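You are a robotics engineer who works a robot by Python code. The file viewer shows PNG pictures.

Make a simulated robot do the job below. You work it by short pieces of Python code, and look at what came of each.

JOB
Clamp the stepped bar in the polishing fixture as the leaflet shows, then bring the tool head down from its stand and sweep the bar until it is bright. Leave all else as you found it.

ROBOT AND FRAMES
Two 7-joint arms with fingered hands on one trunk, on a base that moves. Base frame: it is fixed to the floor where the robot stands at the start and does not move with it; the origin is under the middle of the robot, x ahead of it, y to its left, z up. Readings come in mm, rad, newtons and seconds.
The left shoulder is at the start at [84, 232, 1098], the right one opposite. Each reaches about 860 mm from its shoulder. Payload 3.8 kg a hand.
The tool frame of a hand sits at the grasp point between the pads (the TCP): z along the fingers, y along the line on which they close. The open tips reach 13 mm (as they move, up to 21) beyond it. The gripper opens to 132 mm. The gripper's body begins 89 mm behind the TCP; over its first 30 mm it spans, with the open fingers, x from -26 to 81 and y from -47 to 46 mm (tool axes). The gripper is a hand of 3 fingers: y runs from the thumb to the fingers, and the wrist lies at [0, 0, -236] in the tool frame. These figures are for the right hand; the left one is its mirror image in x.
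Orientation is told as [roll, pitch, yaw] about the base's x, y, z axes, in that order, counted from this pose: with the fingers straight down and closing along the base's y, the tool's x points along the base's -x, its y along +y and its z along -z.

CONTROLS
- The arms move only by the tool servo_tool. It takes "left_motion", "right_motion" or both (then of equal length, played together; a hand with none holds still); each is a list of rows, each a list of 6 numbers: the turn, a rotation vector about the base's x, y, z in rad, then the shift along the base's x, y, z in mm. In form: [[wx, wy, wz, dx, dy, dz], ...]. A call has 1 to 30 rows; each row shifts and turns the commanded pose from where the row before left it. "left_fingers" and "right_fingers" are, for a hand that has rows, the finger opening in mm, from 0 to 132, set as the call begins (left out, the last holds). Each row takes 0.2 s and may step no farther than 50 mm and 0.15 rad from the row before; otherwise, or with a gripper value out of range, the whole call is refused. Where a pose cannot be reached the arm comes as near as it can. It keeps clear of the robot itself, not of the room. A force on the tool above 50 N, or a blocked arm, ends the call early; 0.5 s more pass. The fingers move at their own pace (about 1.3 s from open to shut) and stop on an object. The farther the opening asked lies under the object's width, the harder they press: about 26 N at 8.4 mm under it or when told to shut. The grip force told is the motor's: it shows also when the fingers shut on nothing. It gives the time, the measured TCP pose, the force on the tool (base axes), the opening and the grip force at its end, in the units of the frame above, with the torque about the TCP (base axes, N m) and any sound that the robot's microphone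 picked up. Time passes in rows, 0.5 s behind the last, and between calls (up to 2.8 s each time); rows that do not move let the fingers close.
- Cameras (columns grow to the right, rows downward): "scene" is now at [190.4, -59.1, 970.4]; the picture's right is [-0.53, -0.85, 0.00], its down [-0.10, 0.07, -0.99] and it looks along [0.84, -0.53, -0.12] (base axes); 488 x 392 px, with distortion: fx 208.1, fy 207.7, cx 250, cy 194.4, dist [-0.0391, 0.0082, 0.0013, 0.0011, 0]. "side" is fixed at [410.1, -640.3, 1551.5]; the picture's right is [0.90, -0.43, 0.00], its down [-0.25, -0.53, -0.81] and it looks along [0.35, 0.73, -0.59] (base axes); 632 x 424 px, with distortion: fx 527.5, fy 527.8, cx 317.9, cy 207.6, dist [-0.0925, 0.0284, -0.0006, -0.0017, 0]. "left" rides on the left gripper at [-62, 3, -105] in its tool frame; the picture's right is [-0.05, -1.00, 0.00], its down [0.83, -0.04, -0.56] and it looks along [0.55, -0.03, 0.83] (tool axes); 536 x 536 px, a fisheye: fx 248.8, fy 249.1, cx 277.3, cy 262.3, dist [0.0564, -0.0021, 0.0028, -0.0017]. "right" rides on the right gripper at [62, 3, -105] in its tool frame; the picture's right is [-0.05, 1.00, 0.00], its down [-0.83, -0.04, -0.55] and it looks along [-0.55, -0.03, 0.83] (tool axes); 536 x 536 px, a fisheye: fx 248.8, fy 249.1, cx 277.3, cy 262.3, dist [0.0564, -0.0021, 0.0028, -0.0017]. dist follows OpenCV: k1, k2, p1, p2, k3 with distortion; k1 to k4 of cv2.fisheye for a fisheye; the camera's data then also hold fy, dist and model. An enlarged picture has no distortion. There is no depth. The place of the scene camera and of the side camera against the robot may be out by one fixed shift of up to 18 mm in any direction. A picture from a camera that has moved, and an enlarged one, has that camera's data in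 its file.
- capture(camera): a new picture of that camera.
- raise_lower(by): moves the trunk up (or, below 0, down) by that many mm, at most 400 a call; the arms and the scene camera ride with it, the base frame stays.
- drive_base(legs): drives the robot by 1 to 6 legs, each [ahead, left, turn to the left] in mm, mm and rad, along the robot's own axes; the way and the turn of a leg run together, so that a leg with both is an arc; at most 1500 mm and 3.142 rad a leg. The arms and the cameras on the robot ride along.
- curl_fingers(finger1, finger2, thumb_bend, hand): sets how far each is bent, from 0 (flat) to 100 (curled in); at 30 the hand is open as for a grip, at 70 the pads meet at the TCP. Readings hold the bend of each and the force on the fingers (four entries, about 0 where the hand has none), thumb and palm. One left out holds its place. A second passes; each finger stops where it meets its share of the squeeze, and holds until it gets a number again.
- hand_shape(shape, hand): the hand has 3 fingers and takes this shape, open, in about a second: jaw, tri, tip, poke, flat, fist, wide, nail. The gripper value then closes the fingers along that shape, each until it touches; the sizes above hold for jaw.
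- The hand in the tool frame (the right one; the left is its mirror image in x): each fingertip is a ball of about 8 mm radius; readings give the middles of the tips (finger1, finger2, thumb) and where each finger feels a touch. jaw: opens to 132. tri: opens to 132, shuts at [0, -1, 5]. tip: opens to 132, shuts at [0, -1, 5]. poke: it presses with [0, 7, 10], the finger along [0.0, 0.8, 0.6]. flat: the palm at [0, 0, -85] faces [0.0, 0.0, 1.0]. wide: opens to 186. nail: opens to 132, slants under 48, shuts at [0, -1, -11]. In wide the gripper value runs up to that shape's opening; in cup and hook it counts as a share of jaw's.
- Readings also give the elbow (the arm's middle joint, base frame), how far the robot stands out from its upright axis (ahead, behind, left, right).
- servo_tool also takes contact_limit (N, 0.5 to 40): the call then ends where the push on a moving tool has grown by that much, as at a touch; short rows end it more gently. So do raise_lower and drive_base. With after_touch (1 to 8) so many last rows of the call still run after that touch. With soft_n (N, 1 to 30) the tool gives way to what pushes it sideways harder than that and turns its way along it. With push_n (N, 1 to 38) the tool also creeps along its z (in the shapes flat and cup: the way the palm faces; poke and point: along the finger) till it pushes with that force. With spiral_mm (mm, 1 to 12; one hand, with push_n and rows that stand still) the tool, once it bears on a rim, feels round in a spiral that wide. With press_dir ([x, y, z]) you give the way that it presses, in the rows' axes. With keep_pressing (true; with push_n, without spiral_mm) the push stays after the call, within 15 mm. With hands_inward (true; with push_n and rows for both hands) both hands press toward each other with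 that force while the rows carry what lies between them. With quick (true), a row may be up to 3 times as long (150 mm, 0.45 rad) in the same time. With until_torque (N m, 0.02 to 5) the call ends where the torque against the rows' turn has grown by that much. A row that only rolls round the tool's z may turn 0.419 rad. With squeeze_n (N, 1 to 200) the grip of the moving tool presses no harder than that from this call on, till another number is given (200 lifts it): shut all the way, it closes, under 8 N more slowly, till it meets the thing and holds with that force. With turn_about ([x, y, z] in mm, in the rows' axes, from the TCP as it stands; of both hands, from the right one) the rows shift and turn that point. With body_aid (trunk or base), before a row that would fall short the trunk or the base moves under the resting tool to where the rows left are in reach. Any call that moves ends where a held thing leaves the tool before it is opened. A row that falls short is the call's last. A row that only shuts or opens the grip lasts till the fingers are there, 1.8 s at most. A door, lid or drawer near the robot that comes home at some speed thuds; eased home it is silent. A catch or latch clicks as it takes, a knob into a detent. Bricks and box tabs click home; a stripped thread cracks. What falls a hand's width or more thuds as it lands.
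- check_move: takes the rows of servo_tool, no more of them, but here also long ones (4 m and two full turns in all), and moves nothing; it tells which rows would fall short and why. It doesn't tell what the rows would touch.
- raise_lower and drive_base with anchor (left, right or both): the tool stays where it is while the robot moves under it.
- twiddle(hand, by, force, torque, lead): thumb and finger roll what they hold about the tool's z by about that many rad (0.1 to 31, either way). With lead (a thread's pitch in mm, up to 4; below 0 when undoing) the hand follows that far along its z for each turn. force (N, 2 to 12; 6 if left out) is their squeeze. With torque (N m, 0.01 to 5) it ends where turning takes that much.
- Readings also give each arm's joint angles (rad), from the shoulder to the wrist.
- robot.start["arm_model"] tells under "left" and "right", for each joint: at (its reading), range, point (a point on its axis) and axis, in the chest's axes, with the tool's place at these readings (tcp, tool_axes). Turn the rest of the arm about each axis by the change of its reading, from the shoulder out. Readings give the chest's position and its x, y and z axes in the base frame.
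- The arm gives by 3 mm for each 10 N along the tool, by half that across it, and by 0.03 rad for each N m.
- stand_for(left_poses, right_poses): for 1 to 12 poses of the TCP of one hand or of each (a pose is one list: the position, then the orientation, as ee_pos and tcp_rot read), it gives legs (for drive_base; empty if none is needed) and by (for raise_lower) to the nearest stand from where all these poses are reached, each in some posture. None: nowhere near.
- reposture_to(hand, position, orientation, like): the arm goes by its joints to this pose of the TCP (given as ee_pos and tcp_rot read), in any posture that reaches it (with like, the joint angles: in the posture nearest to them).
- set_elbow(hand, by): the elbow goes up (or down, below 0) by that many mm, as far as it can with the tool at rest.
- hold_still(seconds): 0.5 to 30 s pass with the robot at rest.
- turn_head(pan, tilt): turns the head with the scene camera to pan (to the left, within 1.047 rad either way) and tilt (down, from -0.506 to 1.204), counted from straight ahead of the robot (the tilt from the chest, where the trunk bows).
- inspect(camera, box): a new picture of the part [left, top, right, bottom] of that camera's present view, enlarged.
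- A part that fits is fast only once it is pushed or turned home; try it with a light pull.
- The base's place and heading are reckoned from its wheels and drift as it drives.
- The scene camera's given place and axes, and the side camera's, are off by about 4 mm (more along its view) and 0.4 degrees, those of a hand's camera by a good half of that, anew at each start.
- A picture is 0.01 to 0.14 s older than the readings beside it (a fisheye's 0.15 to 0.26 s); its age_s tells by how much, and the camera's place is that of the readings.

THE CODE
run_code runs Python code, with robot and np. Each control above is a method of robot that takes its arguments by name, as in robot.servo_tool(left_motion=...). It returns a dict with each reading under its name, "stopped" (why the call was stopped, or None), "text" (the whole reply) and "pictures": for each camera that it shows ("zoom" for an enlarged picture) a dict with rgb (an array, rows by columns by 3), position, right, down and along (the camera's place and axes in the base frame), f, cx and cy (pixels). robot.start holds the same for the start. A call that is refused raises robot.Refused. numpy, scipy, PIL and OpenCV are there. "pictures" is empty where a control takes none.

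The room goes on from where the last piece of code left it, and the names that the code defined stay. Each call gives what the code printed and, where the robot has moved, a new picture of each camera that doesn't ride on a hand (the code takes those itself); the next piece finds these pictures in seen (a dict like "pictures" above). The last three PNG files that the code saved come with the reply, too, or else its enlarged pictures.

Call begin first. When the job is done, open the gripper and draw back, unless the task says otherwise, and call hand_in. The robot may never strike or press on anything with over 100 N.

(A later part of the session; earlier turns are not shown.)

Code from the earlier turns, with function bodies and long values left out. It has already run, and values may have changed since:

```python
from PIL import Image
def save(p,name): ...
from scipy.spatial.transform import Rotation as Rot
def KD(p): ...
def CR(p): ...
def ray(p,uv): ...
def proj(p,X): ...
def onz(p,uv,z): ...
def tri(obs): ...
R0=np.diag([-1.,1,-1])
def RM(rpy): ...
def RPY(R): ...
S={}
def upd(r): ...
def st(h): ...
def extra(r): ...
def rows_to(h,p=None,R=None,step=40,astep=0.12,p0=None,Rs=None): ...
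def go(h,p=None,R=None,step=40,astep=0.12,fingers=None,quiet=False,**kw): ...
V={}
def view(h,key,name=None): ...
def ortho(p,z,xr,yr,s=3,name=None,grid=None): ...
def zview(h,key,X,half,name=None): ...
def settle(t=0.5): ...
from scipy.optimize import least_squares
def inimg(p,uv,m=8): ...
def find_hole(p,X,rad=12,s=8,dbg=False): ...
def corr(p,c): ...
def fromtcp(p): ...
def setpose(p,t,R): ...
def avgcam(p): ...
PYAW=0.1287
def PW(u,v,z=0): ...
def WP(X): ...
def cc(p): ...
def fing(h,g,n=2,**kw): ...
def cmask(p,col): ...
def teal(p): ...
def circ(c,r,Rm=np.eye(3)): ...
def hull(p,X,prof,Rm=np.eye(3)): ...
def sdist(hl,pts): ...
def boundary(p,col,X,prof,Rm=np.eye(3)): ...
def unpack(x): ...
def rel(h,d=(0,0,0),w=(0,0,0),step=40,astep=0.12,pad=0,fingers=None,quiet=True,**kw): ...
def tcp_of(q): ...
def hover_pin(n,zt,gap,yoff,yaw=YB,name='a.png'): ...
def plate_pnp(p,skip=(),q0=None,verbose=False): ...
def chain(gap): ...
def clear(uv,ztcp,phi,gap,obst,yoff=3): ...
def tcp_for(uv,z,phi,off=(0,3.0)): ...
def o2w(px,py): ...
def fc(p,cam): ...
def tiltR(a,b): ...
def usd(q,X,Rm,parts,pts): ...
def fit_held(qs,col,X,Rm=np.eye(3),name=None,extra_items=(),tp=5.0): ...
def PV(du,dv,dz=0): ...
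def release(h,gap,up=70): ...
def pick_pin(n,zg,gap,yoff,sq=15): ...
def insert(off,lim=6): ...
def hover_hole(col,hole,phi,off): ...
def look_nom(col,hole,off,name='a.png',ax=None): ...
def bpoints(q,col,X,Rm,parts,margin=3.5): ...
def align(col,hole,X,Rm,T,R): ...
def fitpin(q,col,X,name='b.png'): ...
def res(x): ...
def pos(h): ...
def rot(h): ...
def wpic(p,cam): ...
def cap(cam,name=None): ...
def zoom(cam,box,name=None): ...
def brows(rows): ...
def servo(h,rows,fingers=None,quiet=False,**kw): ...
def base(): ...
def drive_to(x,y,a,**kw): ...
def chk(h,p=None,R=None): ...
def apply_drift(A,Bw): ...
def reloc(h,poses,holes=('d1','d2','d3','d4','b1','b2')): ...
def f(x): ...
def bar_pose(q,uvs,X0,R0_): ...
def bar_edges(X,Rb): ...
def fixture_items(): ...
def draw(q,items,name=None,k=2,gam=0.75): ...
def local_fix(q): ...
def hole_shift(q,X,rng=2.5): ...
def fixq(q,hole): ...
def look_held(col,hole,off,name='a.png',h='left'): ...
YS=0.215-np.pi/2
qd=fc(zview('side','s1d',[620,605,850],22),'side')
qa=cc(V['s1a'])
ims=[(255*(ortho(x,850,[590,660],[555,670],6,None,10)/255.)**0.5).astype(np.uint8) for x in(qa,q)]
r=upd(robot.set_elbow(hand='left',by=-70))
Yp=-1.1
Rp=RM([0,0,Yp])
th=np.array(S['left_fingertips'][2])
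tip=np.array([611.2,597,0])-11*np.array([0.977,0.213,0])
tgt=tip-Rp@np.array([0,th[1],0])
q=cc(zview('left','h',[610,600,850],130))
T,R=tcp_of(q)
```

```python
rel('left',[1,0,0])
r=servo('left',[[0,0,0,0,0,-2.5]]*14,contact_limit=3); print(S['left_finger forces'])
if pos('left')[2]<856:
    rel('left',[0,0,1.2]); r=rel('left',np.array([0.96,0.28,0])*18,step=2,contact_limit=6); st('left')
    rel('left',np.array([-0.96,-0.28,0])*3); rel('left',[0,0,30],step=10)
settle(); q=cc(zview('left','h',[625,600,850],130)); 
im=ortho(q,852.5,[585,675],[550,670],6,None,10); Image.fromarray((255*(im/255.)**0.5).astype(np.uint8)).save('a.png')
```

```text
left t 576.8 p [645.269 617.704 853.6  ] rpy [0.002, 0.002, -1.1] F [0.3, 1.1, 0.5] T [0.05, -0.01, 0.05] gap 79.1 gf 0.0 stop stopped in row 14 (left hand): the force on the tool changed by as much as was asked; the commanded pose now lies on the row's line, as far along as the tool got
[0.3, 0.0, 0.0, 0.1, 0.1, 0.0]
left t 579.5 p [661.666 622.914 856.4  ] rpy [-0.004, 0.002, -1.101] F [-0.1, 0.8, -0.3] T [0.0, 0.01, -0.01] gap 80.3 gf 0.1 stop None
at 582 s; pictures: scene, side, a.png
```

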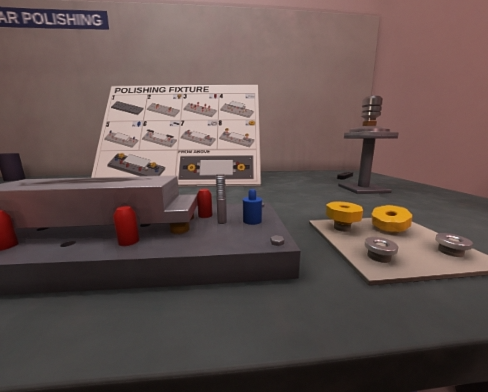

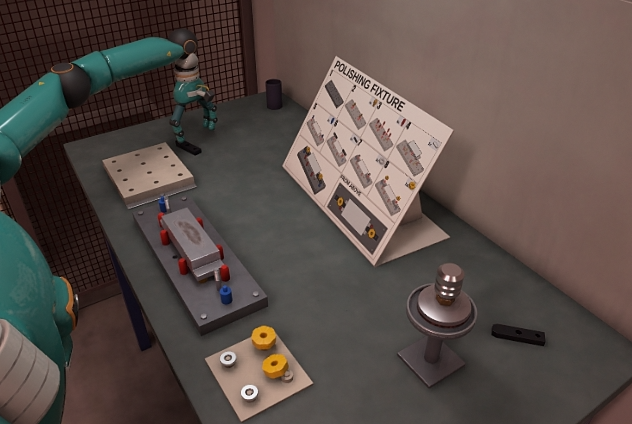

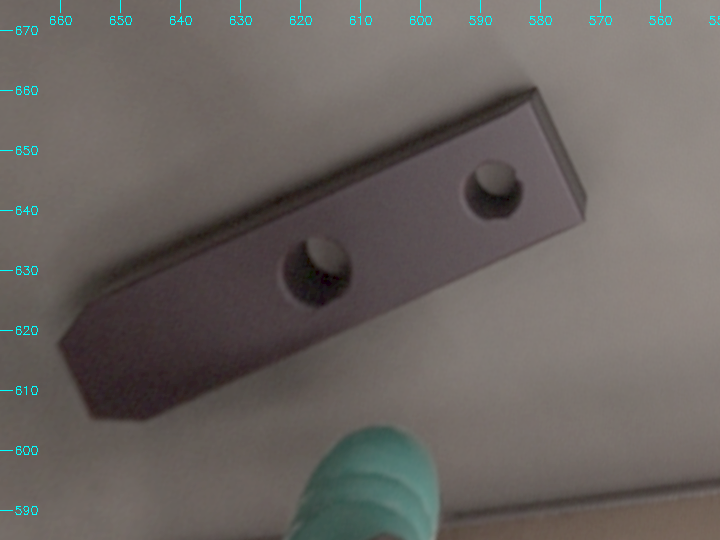

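```python
TZ=840.5
def strap_items(X,Rs):
    "X: top centre of big hole; Rs[:,0] points to the heel"
    out=np.array([[44,11,0],[-36,11,0],[-44,6.6,0],[-44,-6.6,0],[-36,-11,0],[44,-11,0]],float)
    return [(X+out@Rs.T,(0,255,0)),(circ(X,6,Rs),(0,255,0)),(circ(X+32*Rs[:,0],5,Rs),(0,255,0))]
Ys=np.arctan2(587.8-617.2,643.3-629.8); Rs=Rot.from_euler('z',Ys).as_matrix(); Xs=np.array([629.8,617.2,852.5])
G=Xs+14*Rs[:,0]; T,R=tcp_of(q); Rg=RM([0,0,Ys])
assert chk('left',[G[0],G[1],855],Rg)
rel('left',np.r_[G[:2],872]-T,Rot.from_matrix(Rg@R.T).as_rotvec(),step=10,fingers=34,pad=3); settle()
q=cc(zview('left','h',[G[0],G[1],850],130)); T,R=tcp_of(q); print(T,G,RPY(R),Ys)
draw(q,strap_items(Xs,Rs)+[(circ([T[0],T[1],852.5],1),(255,0,0))],'a.png',gam=0.5);
```

```text
every row is in reach
[637.654 604.903 872.506] [635.642 604.477 852.5  ] [ 0.001 -0.004 -1.142] -1.14033155396059
at 584 s; pictures: scene, side, a.png
```

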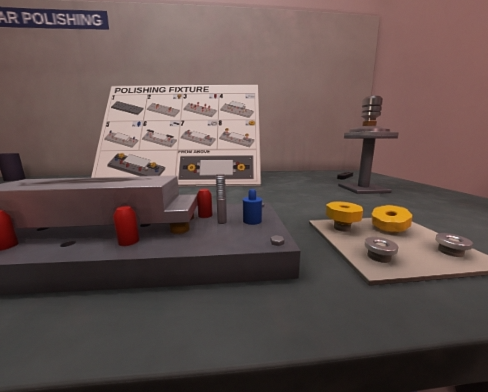

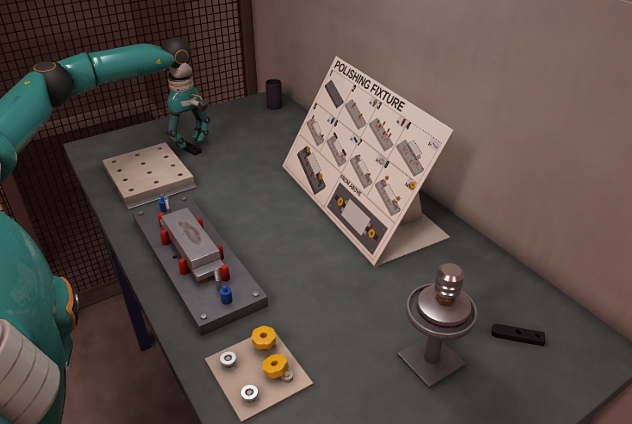

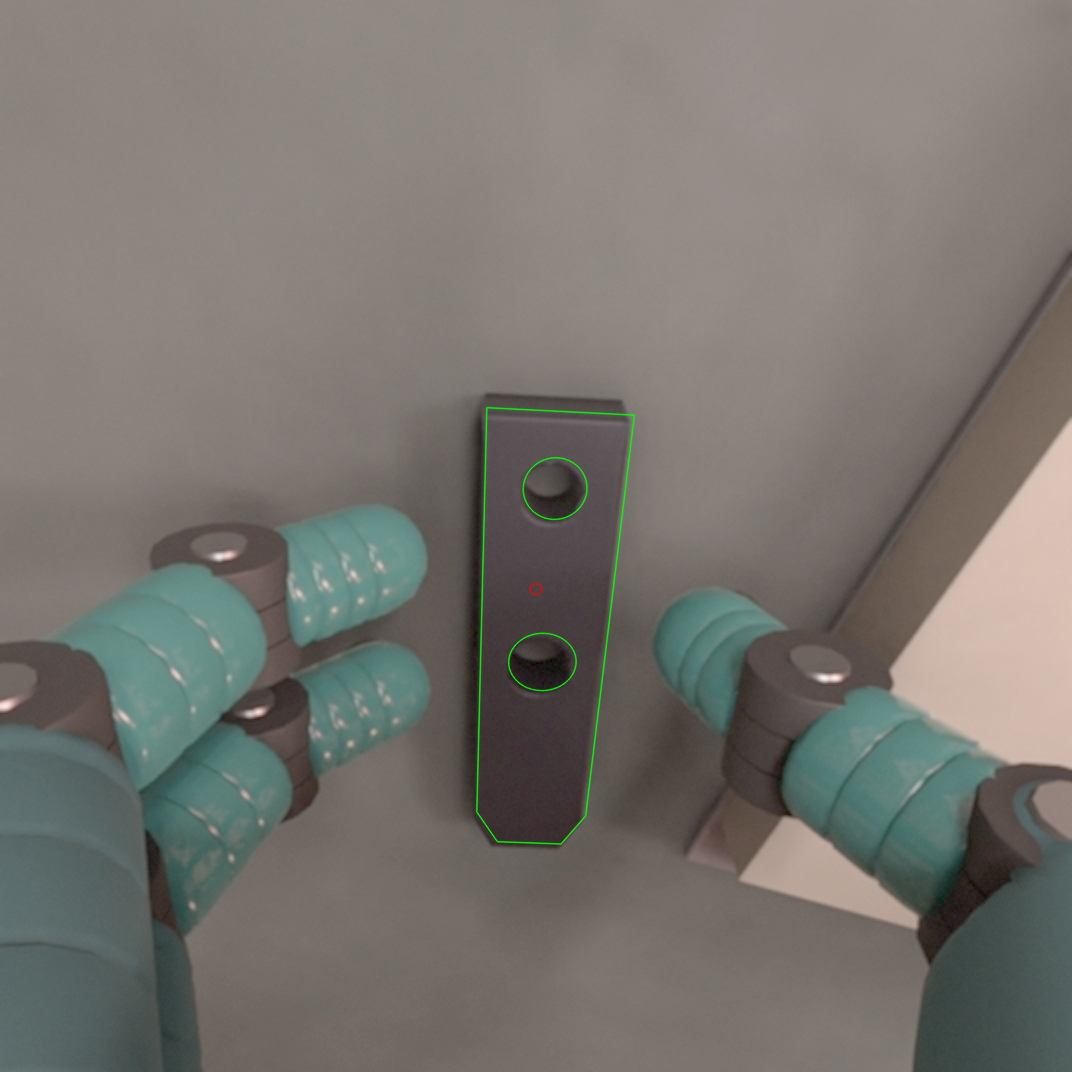

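```python
rel('left',[-1.3,0,0])
r=servo('left',[[0,0,0,0,0,-2.5]]*10,contact_limit=3); assert pos('left')[2]<856
rel('left',[0,0,0.6]); fing('left',0,1,squeeze_n=20); settle(); print(S['left_fingertips'],S['left_finger forces'])
q0=cc(zview('left','st0',pos('left')+[0,0,0],130)); 
servo('left',[[0,0,0,0,0,4]]*10+[[0]*6]*3); print(S['left_fingertips'],S['left_finger forces'])
q=cc(zview('left','st1',pos('left')+[0,0,0],130)); draw(q,[],'a.png',gam=0.5)
zview('side',None,pos('left'),30,'b.png');
```

```text
left t 586.4 p [636.777 603.799 854.9  ] rpy [0.002, -0.004, -1.143] F [0.0, 0.2, 0.5] T [0.03, -0.02, 0.02] gap 33.8 gf 0.1 stop stopped in row 9 (left hand): the force on the tool changed by as much as was asked; the commanded pose now lies on the row's line, as far along as the tool got
left t 587.8 p [636.877 603.699 854.9  ] rpy [0.0, -0.004, -1.143] F [-0.1, -0.6, 0.0] T [-0.03, -0.03, 0.0] gap 17.4 gf 19.9 stop None
[[-12.8, 16.7, 4.6], [12.0, 16.6, 4.4], [-0.5, -15.8, 4.9]] [9.4, 9.0, 0.0, 0.1, 18.2, 0.0]
left t 591.0 p [634.876 605.598 894.9  ] rpy [0.0, -0.005, -1.143] F [-0.1, 0.5, -0.5] T [0.0, 0.01, 0.0] gap 18.3 gf 20.0 stop None
[[-12.8, 16.7, 4.6], [12.0, 16.6, 4.4], [-0.5, -15.8, 4.9]] [9.3, 8.8, 0.0, 0.0, 18.2, 0.1]
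at 591 s; pictures: scene, side, a.png, b.png
```

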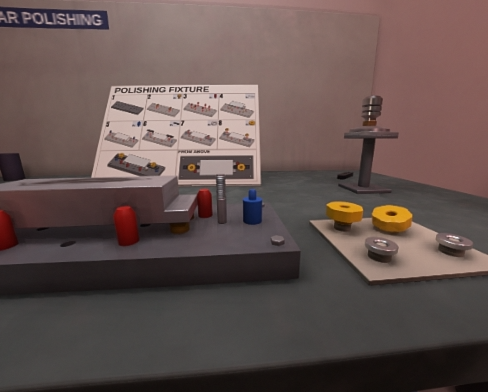

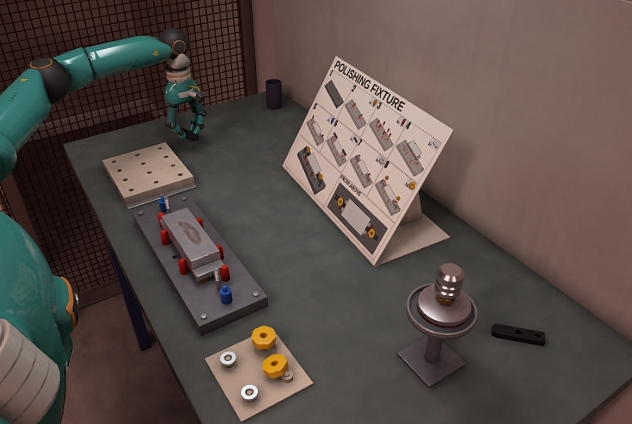

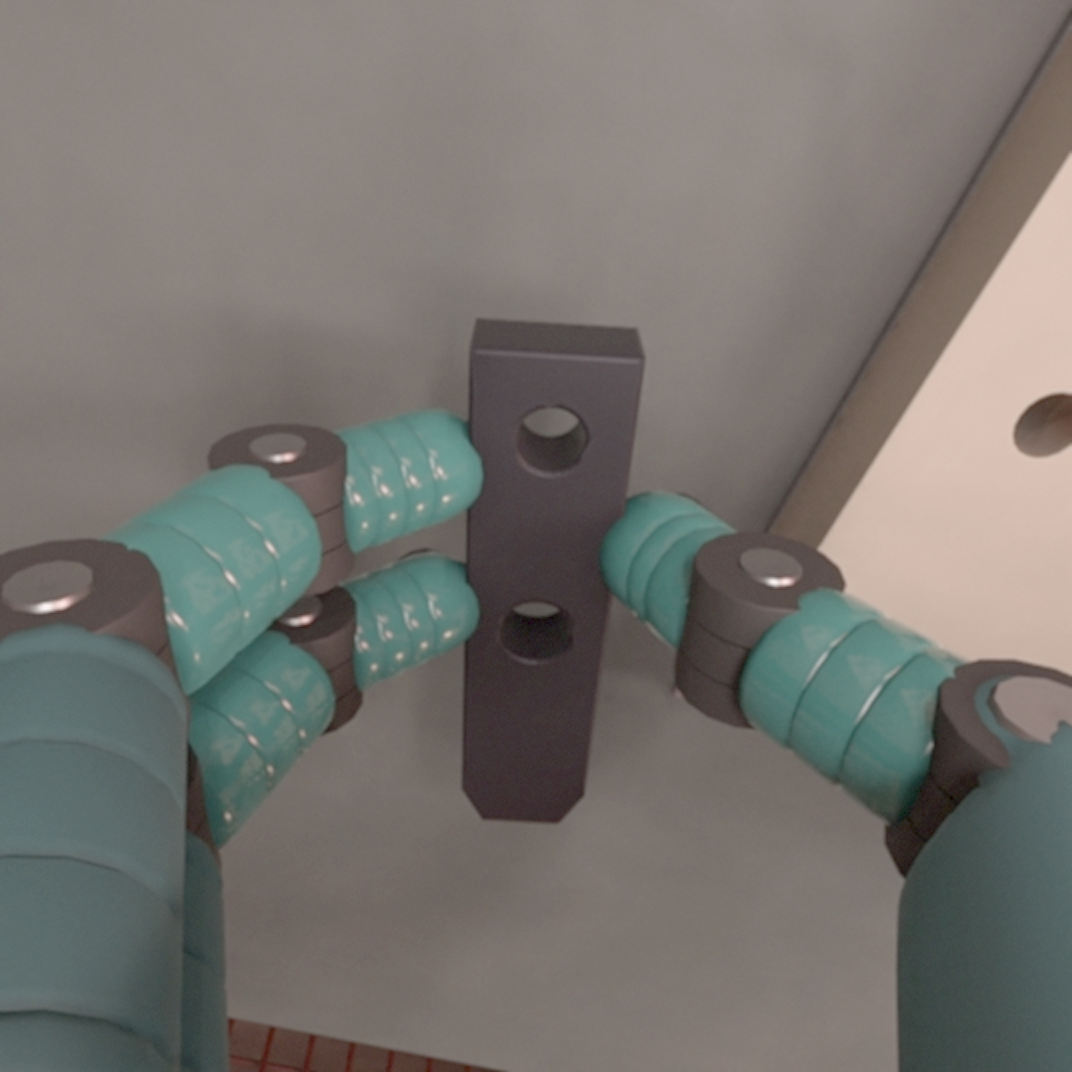

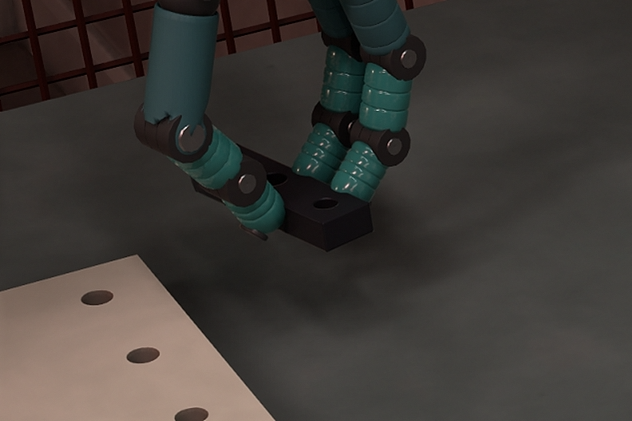

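```python
def pnp(obs,X0,R0_,rp=0.03):
    "obs: list of (q, P local, uv)"
    f=lambda x: np.r_[np.concatenate([(proj(q,X0+x[:3]+np.array(P,float)@(Rot.from_rotvec(x[3:]).as_matrix()@R0_).T)-np.array(U)).ravel()/0.7 for q,P,U in obs]),x[3:]/rp]
    s=least_squares(f,np.zeros(6),x_scale=[1,1,1,.01,.01,.01]); print('rms',round(s.fun[:-3].std()*.7,2))
    return X0+s.x[:3],Rot.from_rotvec(s.x[3:]).as_matrix()@R0_
P=[(44,11,0),(44,-11,0),(44,11,-12),(44,-11,-12),(-44,6.6,0),(-44,-6.6,0),(-36,11,0),(-36,-11,0),(32,0,0),(0,0,0)]
U=(np.array([(471,351),(645,359),(476,319),(638,328),(483,818),(558,823),(463,790),(584,795),(552,440),(537,631)])-0.5)/2
T,R=tcp_of(q); X,Rs=pnp([(q,P,U)],T+R@[14,0,2],R@R0)
ST=(R.T@(X-T),R.T@Rs); print(ST[0],Rot.from_matrix(R0@ST[1]).as_rotvec())
draw(q,strap_items(X,Rs),'a.png',gam=0.5)
rel('left',[0,0,75]); go('left',[560,450,980],[0,0,0.2],step=30,quiet=True)
RsL=Rot.from_euler('z',PYAW+np.pi/2).as_matrix(); Rt=RsL@ST[1].T; print(RPY(Rt))
assert chk('left',PW(128,0,110)-Rt@ST[0],Rt)
go('left',PW(128,0,110)-Rt@ST[0],Rt,step=30,quiet=True); go('left',PW(128,0,51+12+10)-Rt@ST[0],Rt,step=10,contact_limit=4); settle()
upd(robot.turn_head(pan=0.8,tilt=0.1))
def strap_box(X,Rs):
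    return strap_items(X,Rs)+[(strap_items(X-12*Rs[:,2],Rs)[0][0],(0,255,0))]+[(circ(X-12*Rs[:,2],5.6,Rs),(255,255,0))]
def post_items(s): return [(circ(PW(s*128,0,51),4.3),(0,255,255)),(circ(PW(s*160,0,34.3),3.1),(0,255,255)),(circ(PW(s*160,0,24.3),10),(0,255,255)),(circ(PW(s*128,0,0),5),(0,255,255)),(circ(PW(s*108.5,-s*21.5,30),5.2),(0,255,255))]
def look_strap(h,s,sc_half=45):
    settle(); q=cc(zview(h,'h',pos(h)+[0,0,-15],110)); T,R=tcp_of(q); X=T+R@ST[0]; Rs=R@ST[1]
    print('hole',WP(X-12*Rs[:,2]),'heel',WP(X-12*Rs[:,2]+32*Rs[:,0]),'normal',Rs[:,2])
    it=strap_box(X,Rs)+post_items(s)
    draw(q,it,'a.png',gam=0.55); draw(fc(zview('scene','sc',X-[0,0,20],sc_half),'scene'),it,'b.png',gam=0.55); draw(fc(zview('side','sd',X-[0,0,20],30),'side'),it,'c.png',gam=0.55)
    return X,Rs
X,Rs=look_strap('left',1)
```

```text
rms 0.58
[15.008  0.012  2.203] [-0.006 -0.022 -0.007]
[0.006 0.022 1.707]
every row is in reach
left t 599.5 p [514.45  314.826 942.4  ] rpy [0.005, 0.022, 1.705] F [-0.5, -0.7, -1.4] T [0.0, 0.01, 0.02] gap 18.2 gf 20.1 stop None
hole [128.626  -0.311  62.582] heel [160.626  -0.293  62.584] normal [-0.001 -0.     1.   ]
at 602 s; pictures: scene, side, a.png, b.png, c.png
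```

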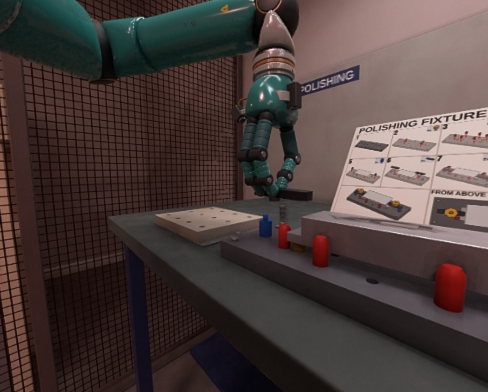

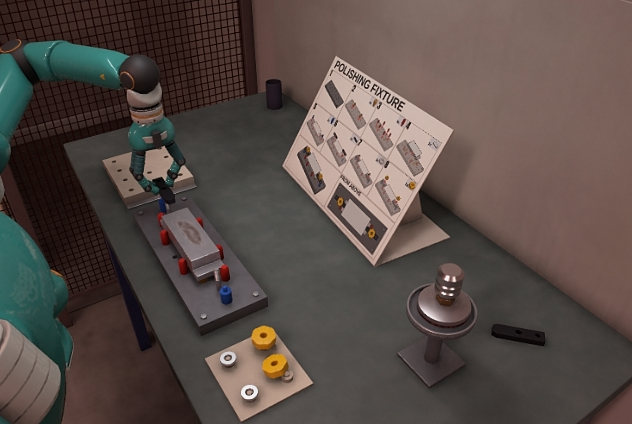

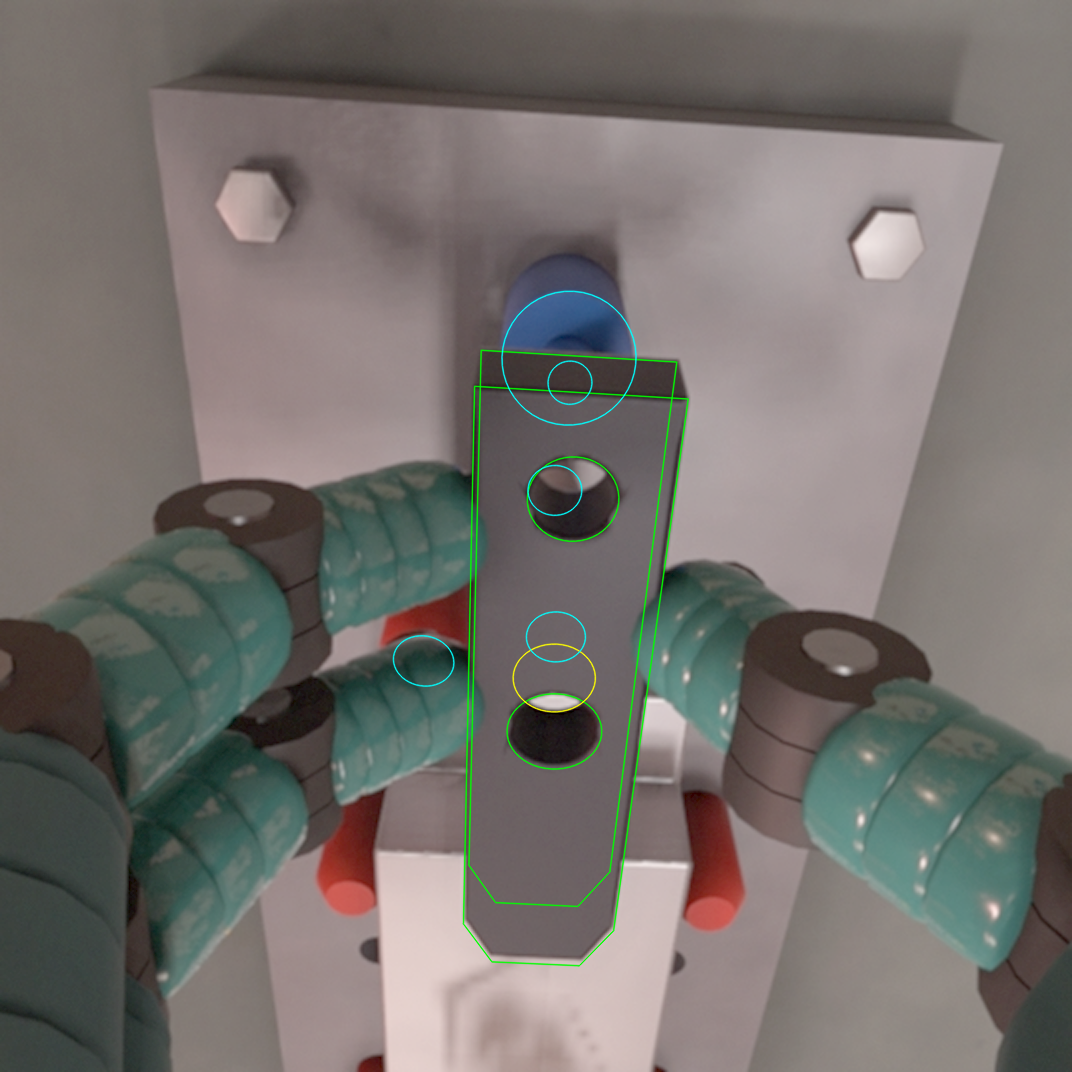

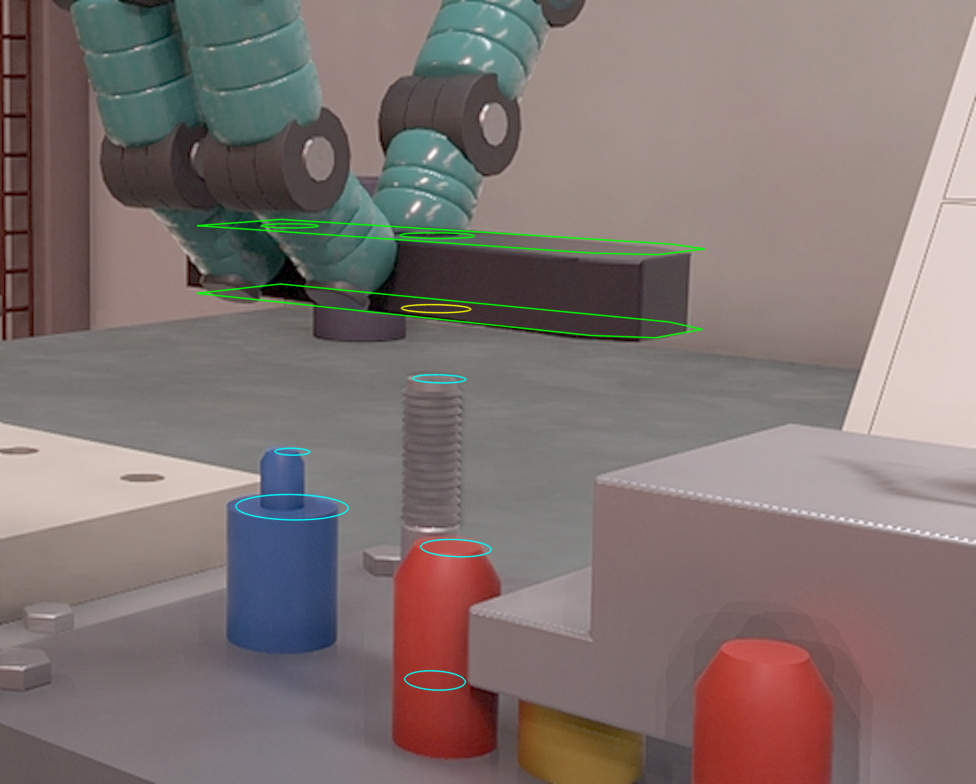

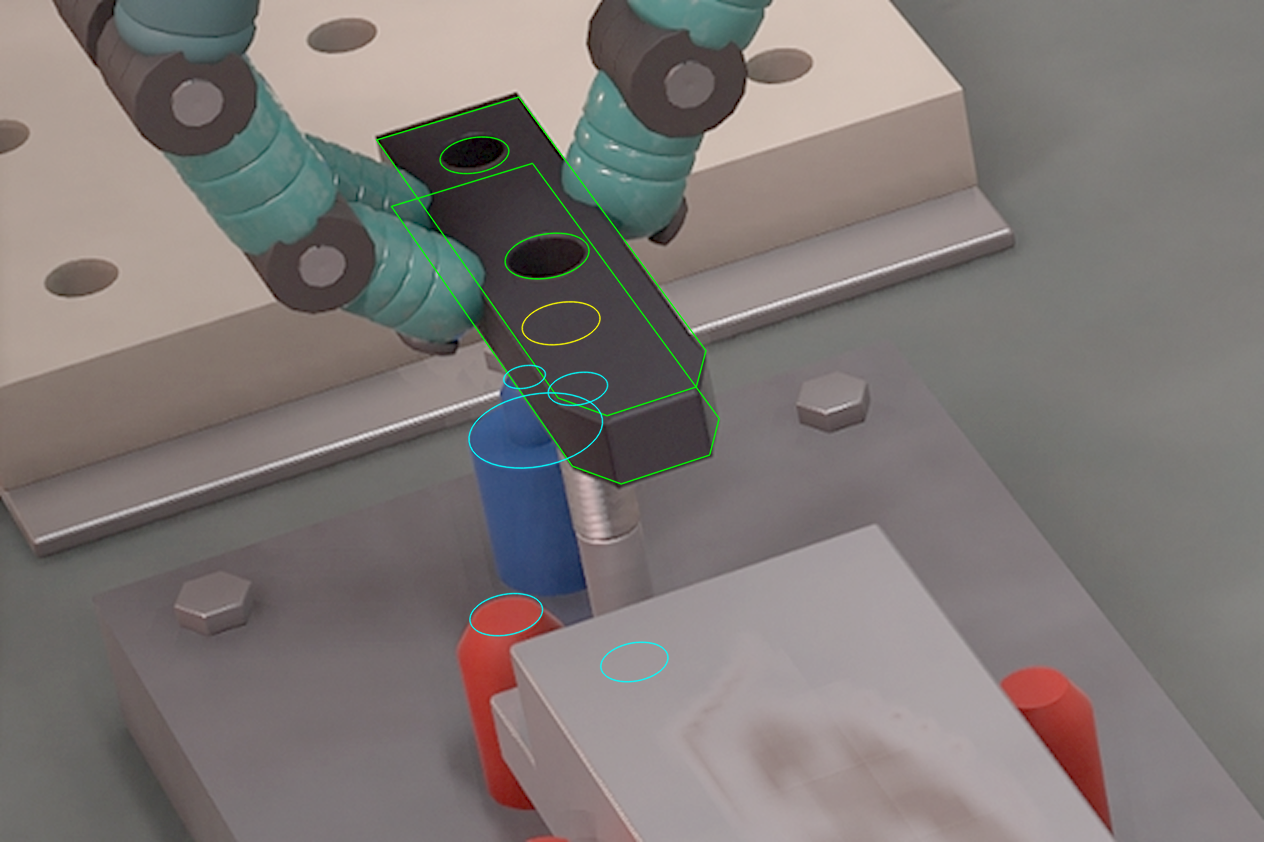

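```python
rel('left',PV(-0.8,0.3,-8),step=4)
r=servo('left',[[0,0,0,0,0,-1.5]]*23,contact_limit=4)
X,Rs=look_strap('left',1)
```

```text
left t 608.3 p [515.05  314.826 903.4  ] rpy [0.003, 0.023, 1.706] F [0.8, 0.2, -0.4] T [0.03, -0.02, -0.01] gap 18.3 gf 20.4 stop stopped in row 23 (left hand): the force on the tool changed by as much as was asked; the commanded pose now lies on the row's line, as far along as the tool got
hole [127.907   0.181  23.316] heel [159.907   0.176  23.291] normal [-0.002  0.001  1.   ]
at 609 s; pictures: scene, side, a.png, b.png, c.png
```

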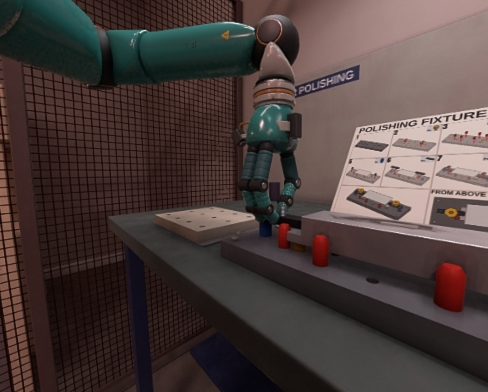

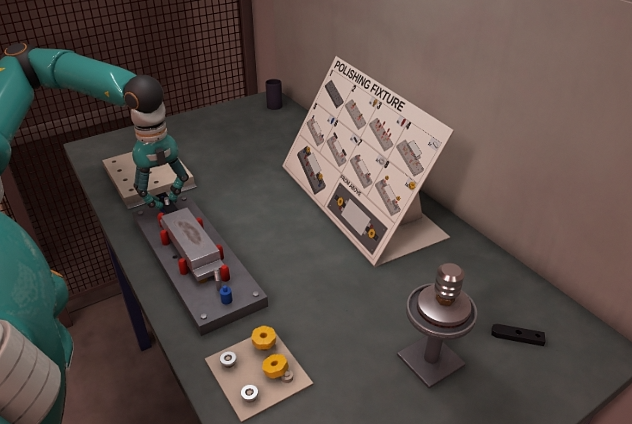

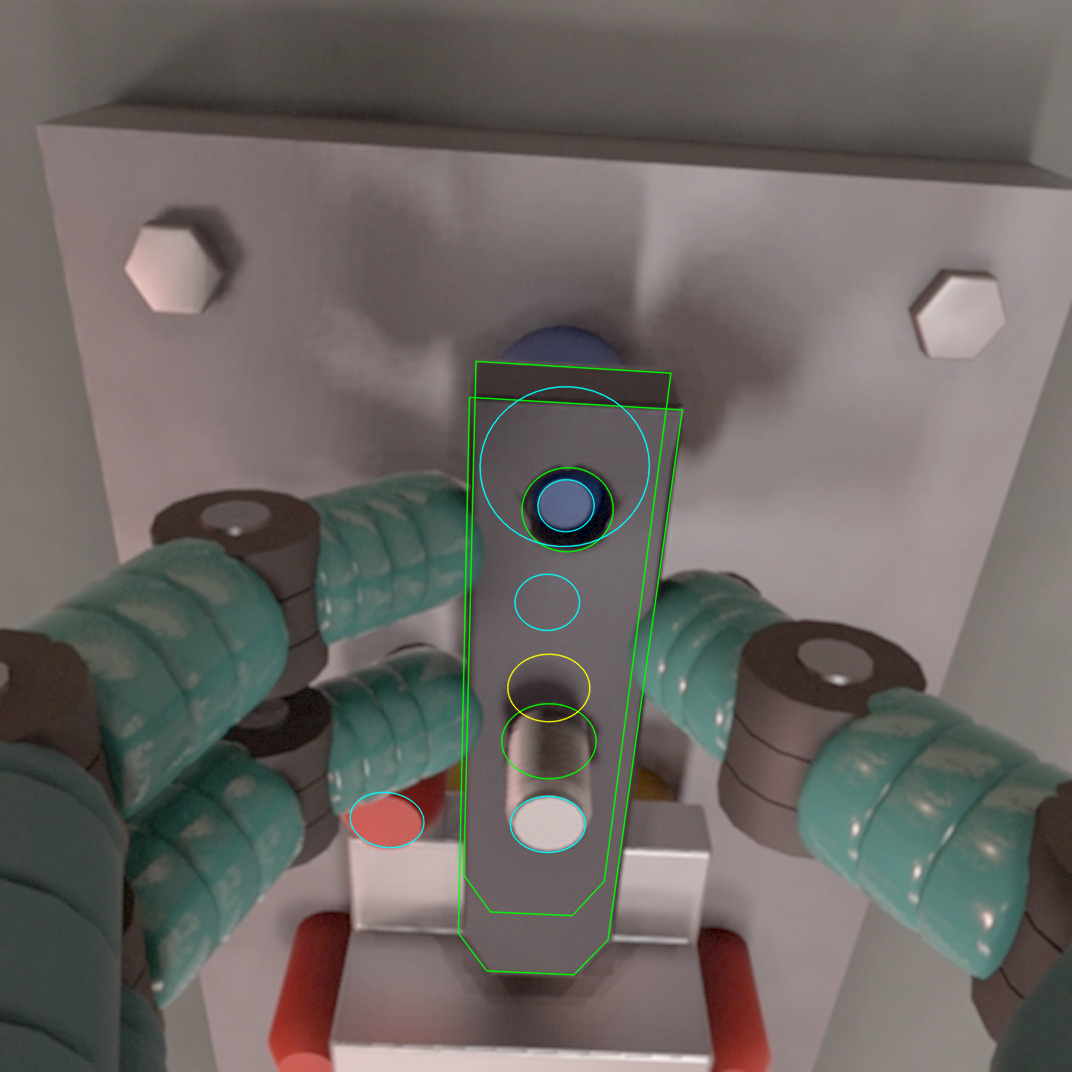

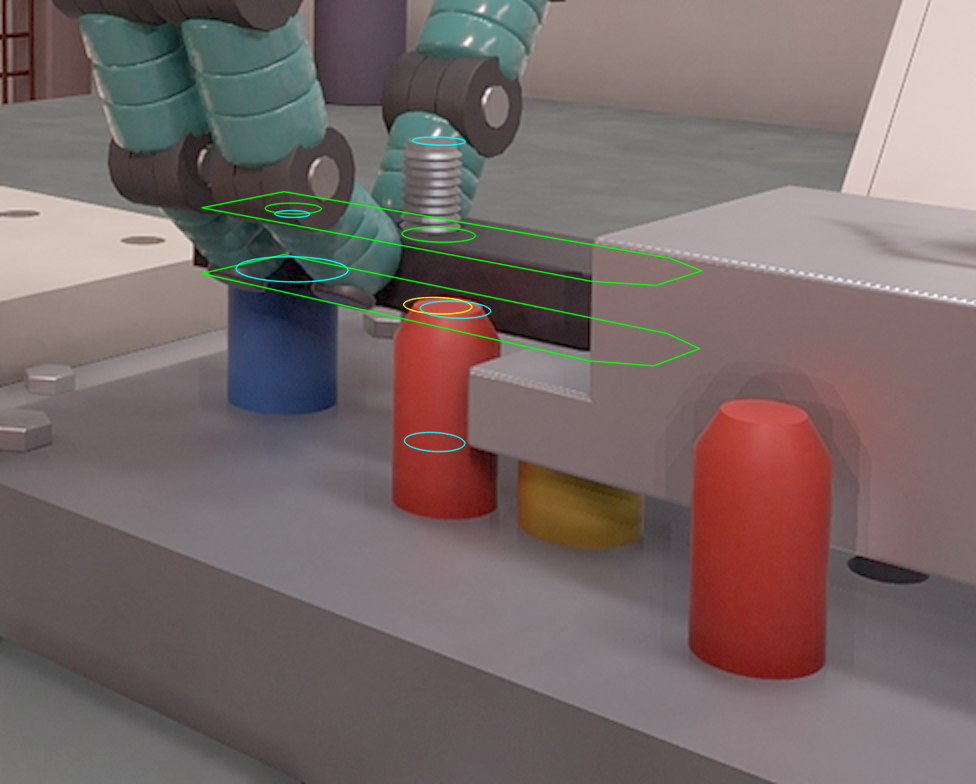

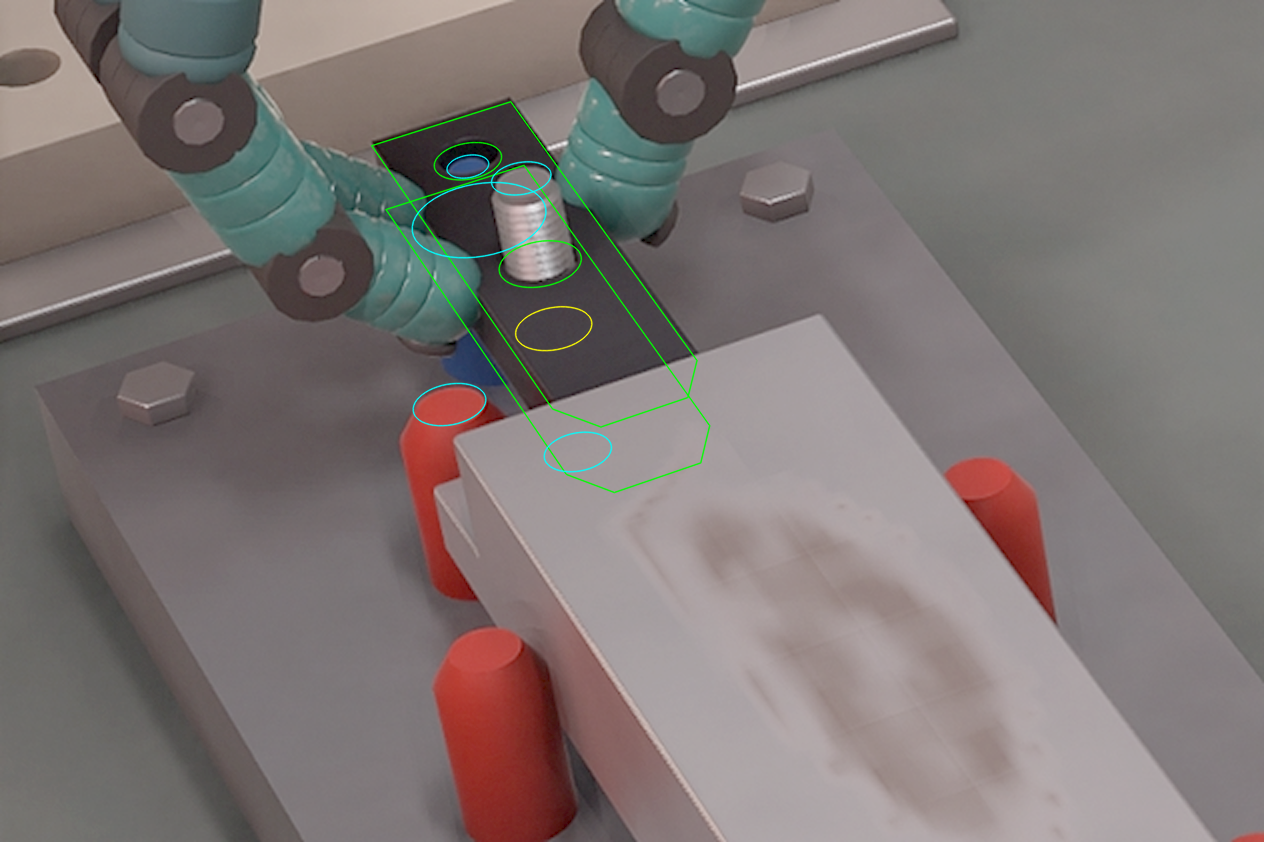

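```python
release('left',28,90)
go('left',[480,420,1060],[0,0,0.3],quiet=True)
zview('scene',None,PW(128,0,30),40,'a.png')
qd=fc(zview('side','s2d',[980,-261,850],45),'side'); draw(qd,[],'b.png',gam=0.5)
im=ortho(qd,852.5,[930,1040],[-320,-200],6,None,10); Image.fromarray((255*(im/255.)**0.5).astype(np.uint8)).save('c.png')
```

```text
at 615 s; pictures: scene, side, a.png, b.png, c.png
```

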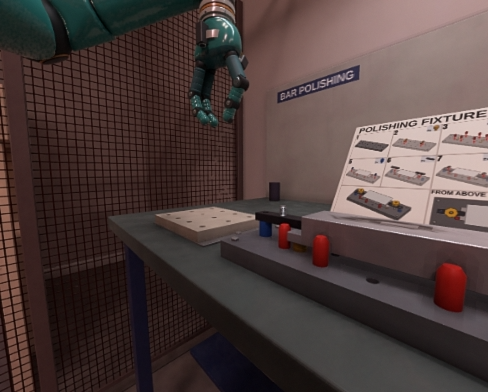

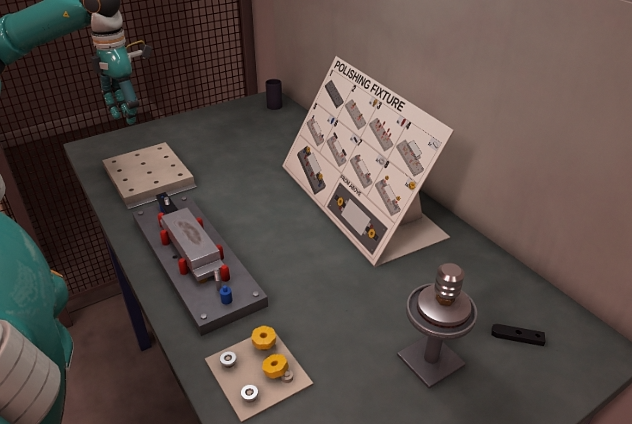

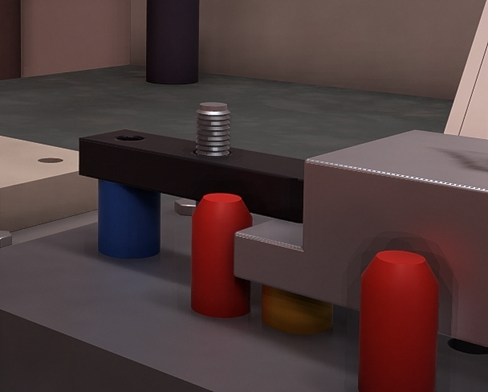

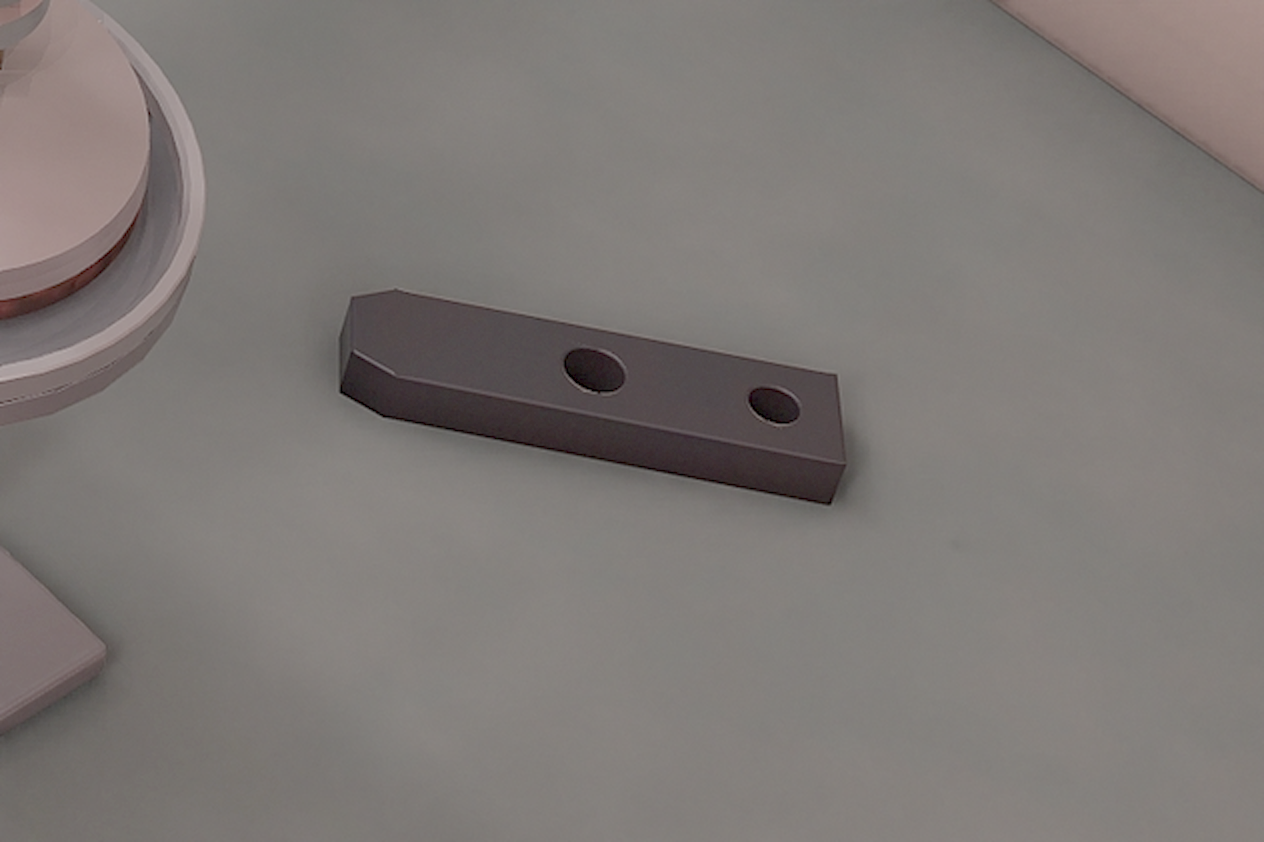

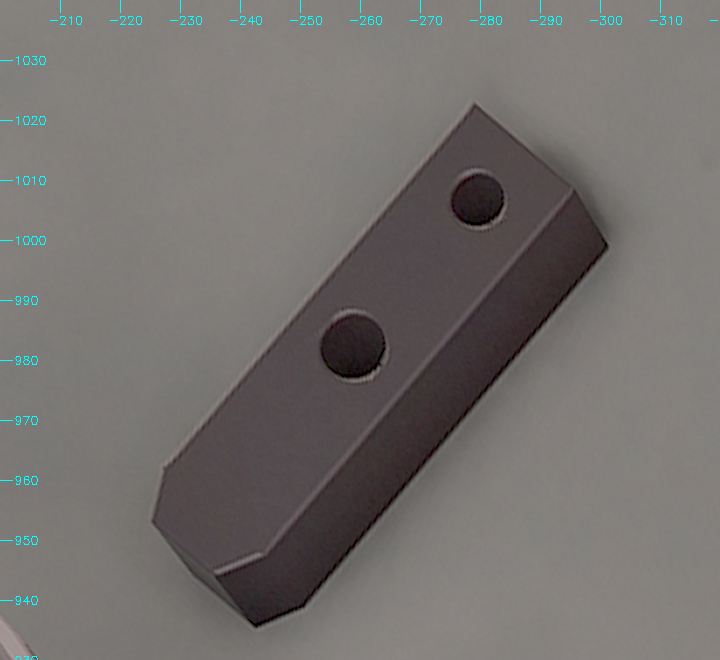

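```python
p0=fc(robot.start['pictures']['scene'],'scene')
print('cab foot',onz(p0,[(358,312),(400,283)],0),'bin',onz(p0,[(310,355)],0))
print('cab top',[onz(p0,u,1020) for u in[(302,168),(371,170),(405,170)]])
upd(robot.turn_head(pan=-1.04,tilt=0.5)); cap('scene','a.png')
def bodypt(x,y,z,b=None):
    b=base() if b is None else b; c,s=np.cos(b[2]),np.sin(b[2]); return np.array([b[0]+c*x-s*y,b[1]+s*x+c*y,z])
chk('right',bodypt(340,-330,1110),[0,0,0.128]); chk('left',bodypt(340,330,1080),[0,0,0.128])
```

```text
cab foot [[  890.982 -1356.469     0.   ]
 [  900.504 -1999.244     0.   ]] bin [[ 837.173 -830.963    0.   ]]
cab top [array([ 128933.412, -132543.227,    1020.   ]), array([-3256.34 ,  6464.888,  1020.   ]), array([-2945.182,  8048.194,  1020.   ])]
every row is in reach
every row is in reach
at 618 s; pictures: scene, side, a.png
```

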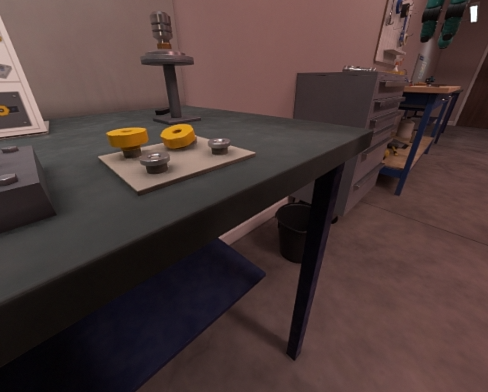

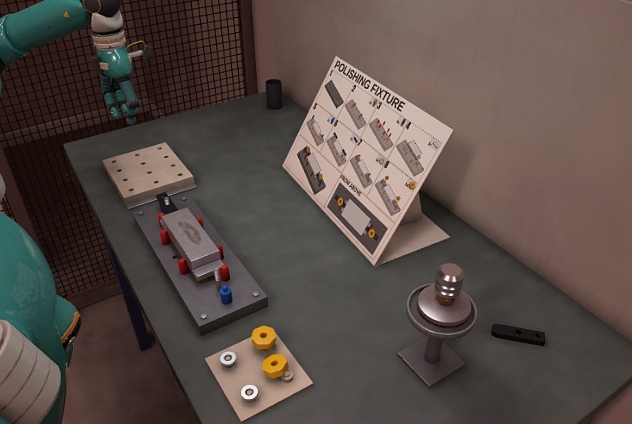

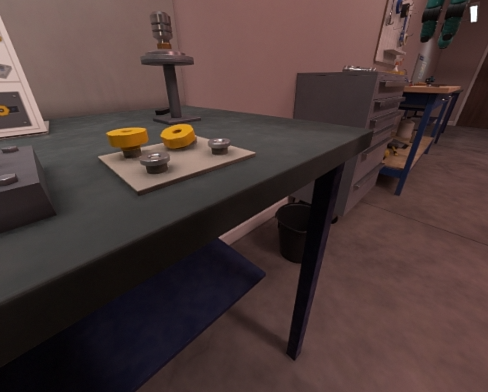

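```python
go('right',bodypt(340,-330,1110),[0,0,0.128],quiet=True); go('left',bodypt(340,330,1080),[0,0,0.128],quiet=True)
upd(robot.turn_head(pan=-0.3,tilt=0.3))
drive_to(170,-300,0.128); drive_to(170,-300,0.6); drive_to(255,-300,0.6,contact_limit=10)
st('right'); print(S['right_joint angles'],S['right_elbow'])
G=np.array([982.4,-259,0])+14*np.array([0.763,-0.647,0])
for y_ in(2.439,-0.703): chk('right',[G[0],G[1],1000],[0,0,y_]); chk('right',[G[0],G[1],854],[0,0,y_])
```

```text
base [ 171.811 -288.68     0.133] None []
base [ 168.919 -302.381    0.601] None []
base [ 239.921 -304.439    0.603] stopped in leg 1: the robot was blocked (the scanner: something stands in the base's way); the commanded pose is now the measured one []
right t 631.7 p [ 708.167 -381.559 1110.9  ] rpy [0.0, -0.001, 0.606] F [0.4, 0.7, -1.1] T [0.0, -0.02, -0.01] gap 75.3 gf 0.1 stop stopped in leg 1: the robot was blocked (the scanner: something stands in the base's way); the commanded pose is now the measured one
[2.489, 1.824, -1.281, 2.063, 2.218, -2.005, -0.644] [675.4, -640.2, 1206.2]
right hand would fall short: row 13 (row 13: joint 7 at its end (1 is at the shoulder); short by 25.0 mm and 0.14 rad; another posture of the arm reaches the last pose; with body_aid the robot looks for a place from which the rows are in reach)
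right hand would fall short: row 13 (row 13: joint 7 at its end (1 is at the shoulder); short by 23.0 mm and 0.105 rad; another posture of the arm reaches the last pose; with body_aid the robot looks for a place from which the rows are in reach)
every row is in reach
every row is in reach
at 632 s; pictures: scene, side
```

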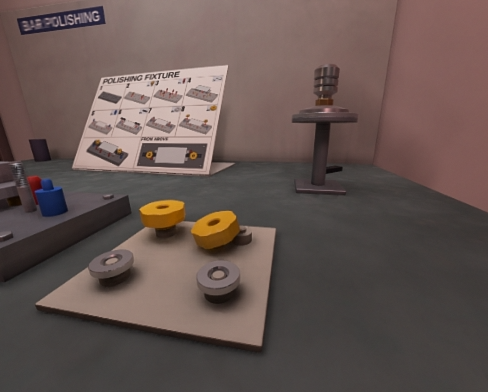

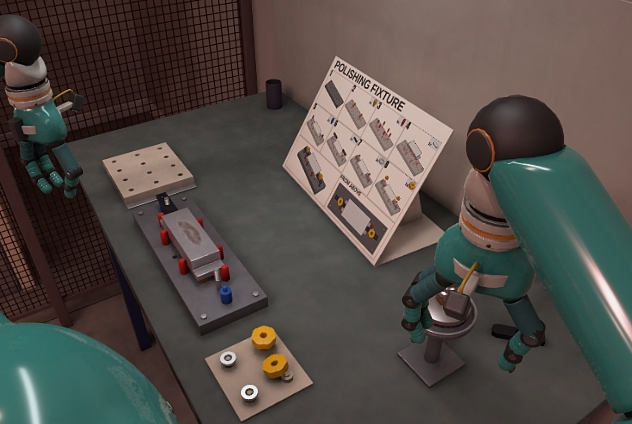

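```python
go('right',[900,-390,1110],[0,0,-0.1],fingers=40,quiet=True)
assert chk('right',[G[0],G[1],1080],[0,0,-0.703])
go('right',[G[0],G[1],1080],[0,0,-0.703],step=25); print(S['right_elbow'],S['right_joint angles'])
go('right',[G[0],G[1],950],[0,0,-0.703],step=10,contact_limit=6); settle(); print(S['right_elbow'])
q=cc(zview('right','h',[G[0],G[1],850],110))
im=ortho(q,852.5,[930,1040],[-320,-200],6,None,10); Image.fromarray((255*(im/255.)**0.5).astype(np.uint8)).save('a.png')
cap('right','b.png');
```

```text
every row is in reach
right t 635.2 p [ 993.097 -265.288 1081.1  ] rpy [0.003, 0.005, -0.699] F [-0.5, 0.2, -0.5] T [0.02, -0.04, -0.01] gap 39.0 gf 0.1 stop None
[738.3, -394.6, 1212.3] [2.318, 1.012, -1.506, 0.469, 1.73, -1.916, -0.297]
right t 641.3 p [ 991.899 -268.889  951.   ] rpy [0.0, -0.004, -0.707] F [0.2, 0.6, 0.2] T [-0.03, 0.01, -0.02] gap 39.0 gf 0.1 stop None
[760.1, -462.2, 1156.8]
at 642 s; pictures: scene, side, a.png, b.png
```

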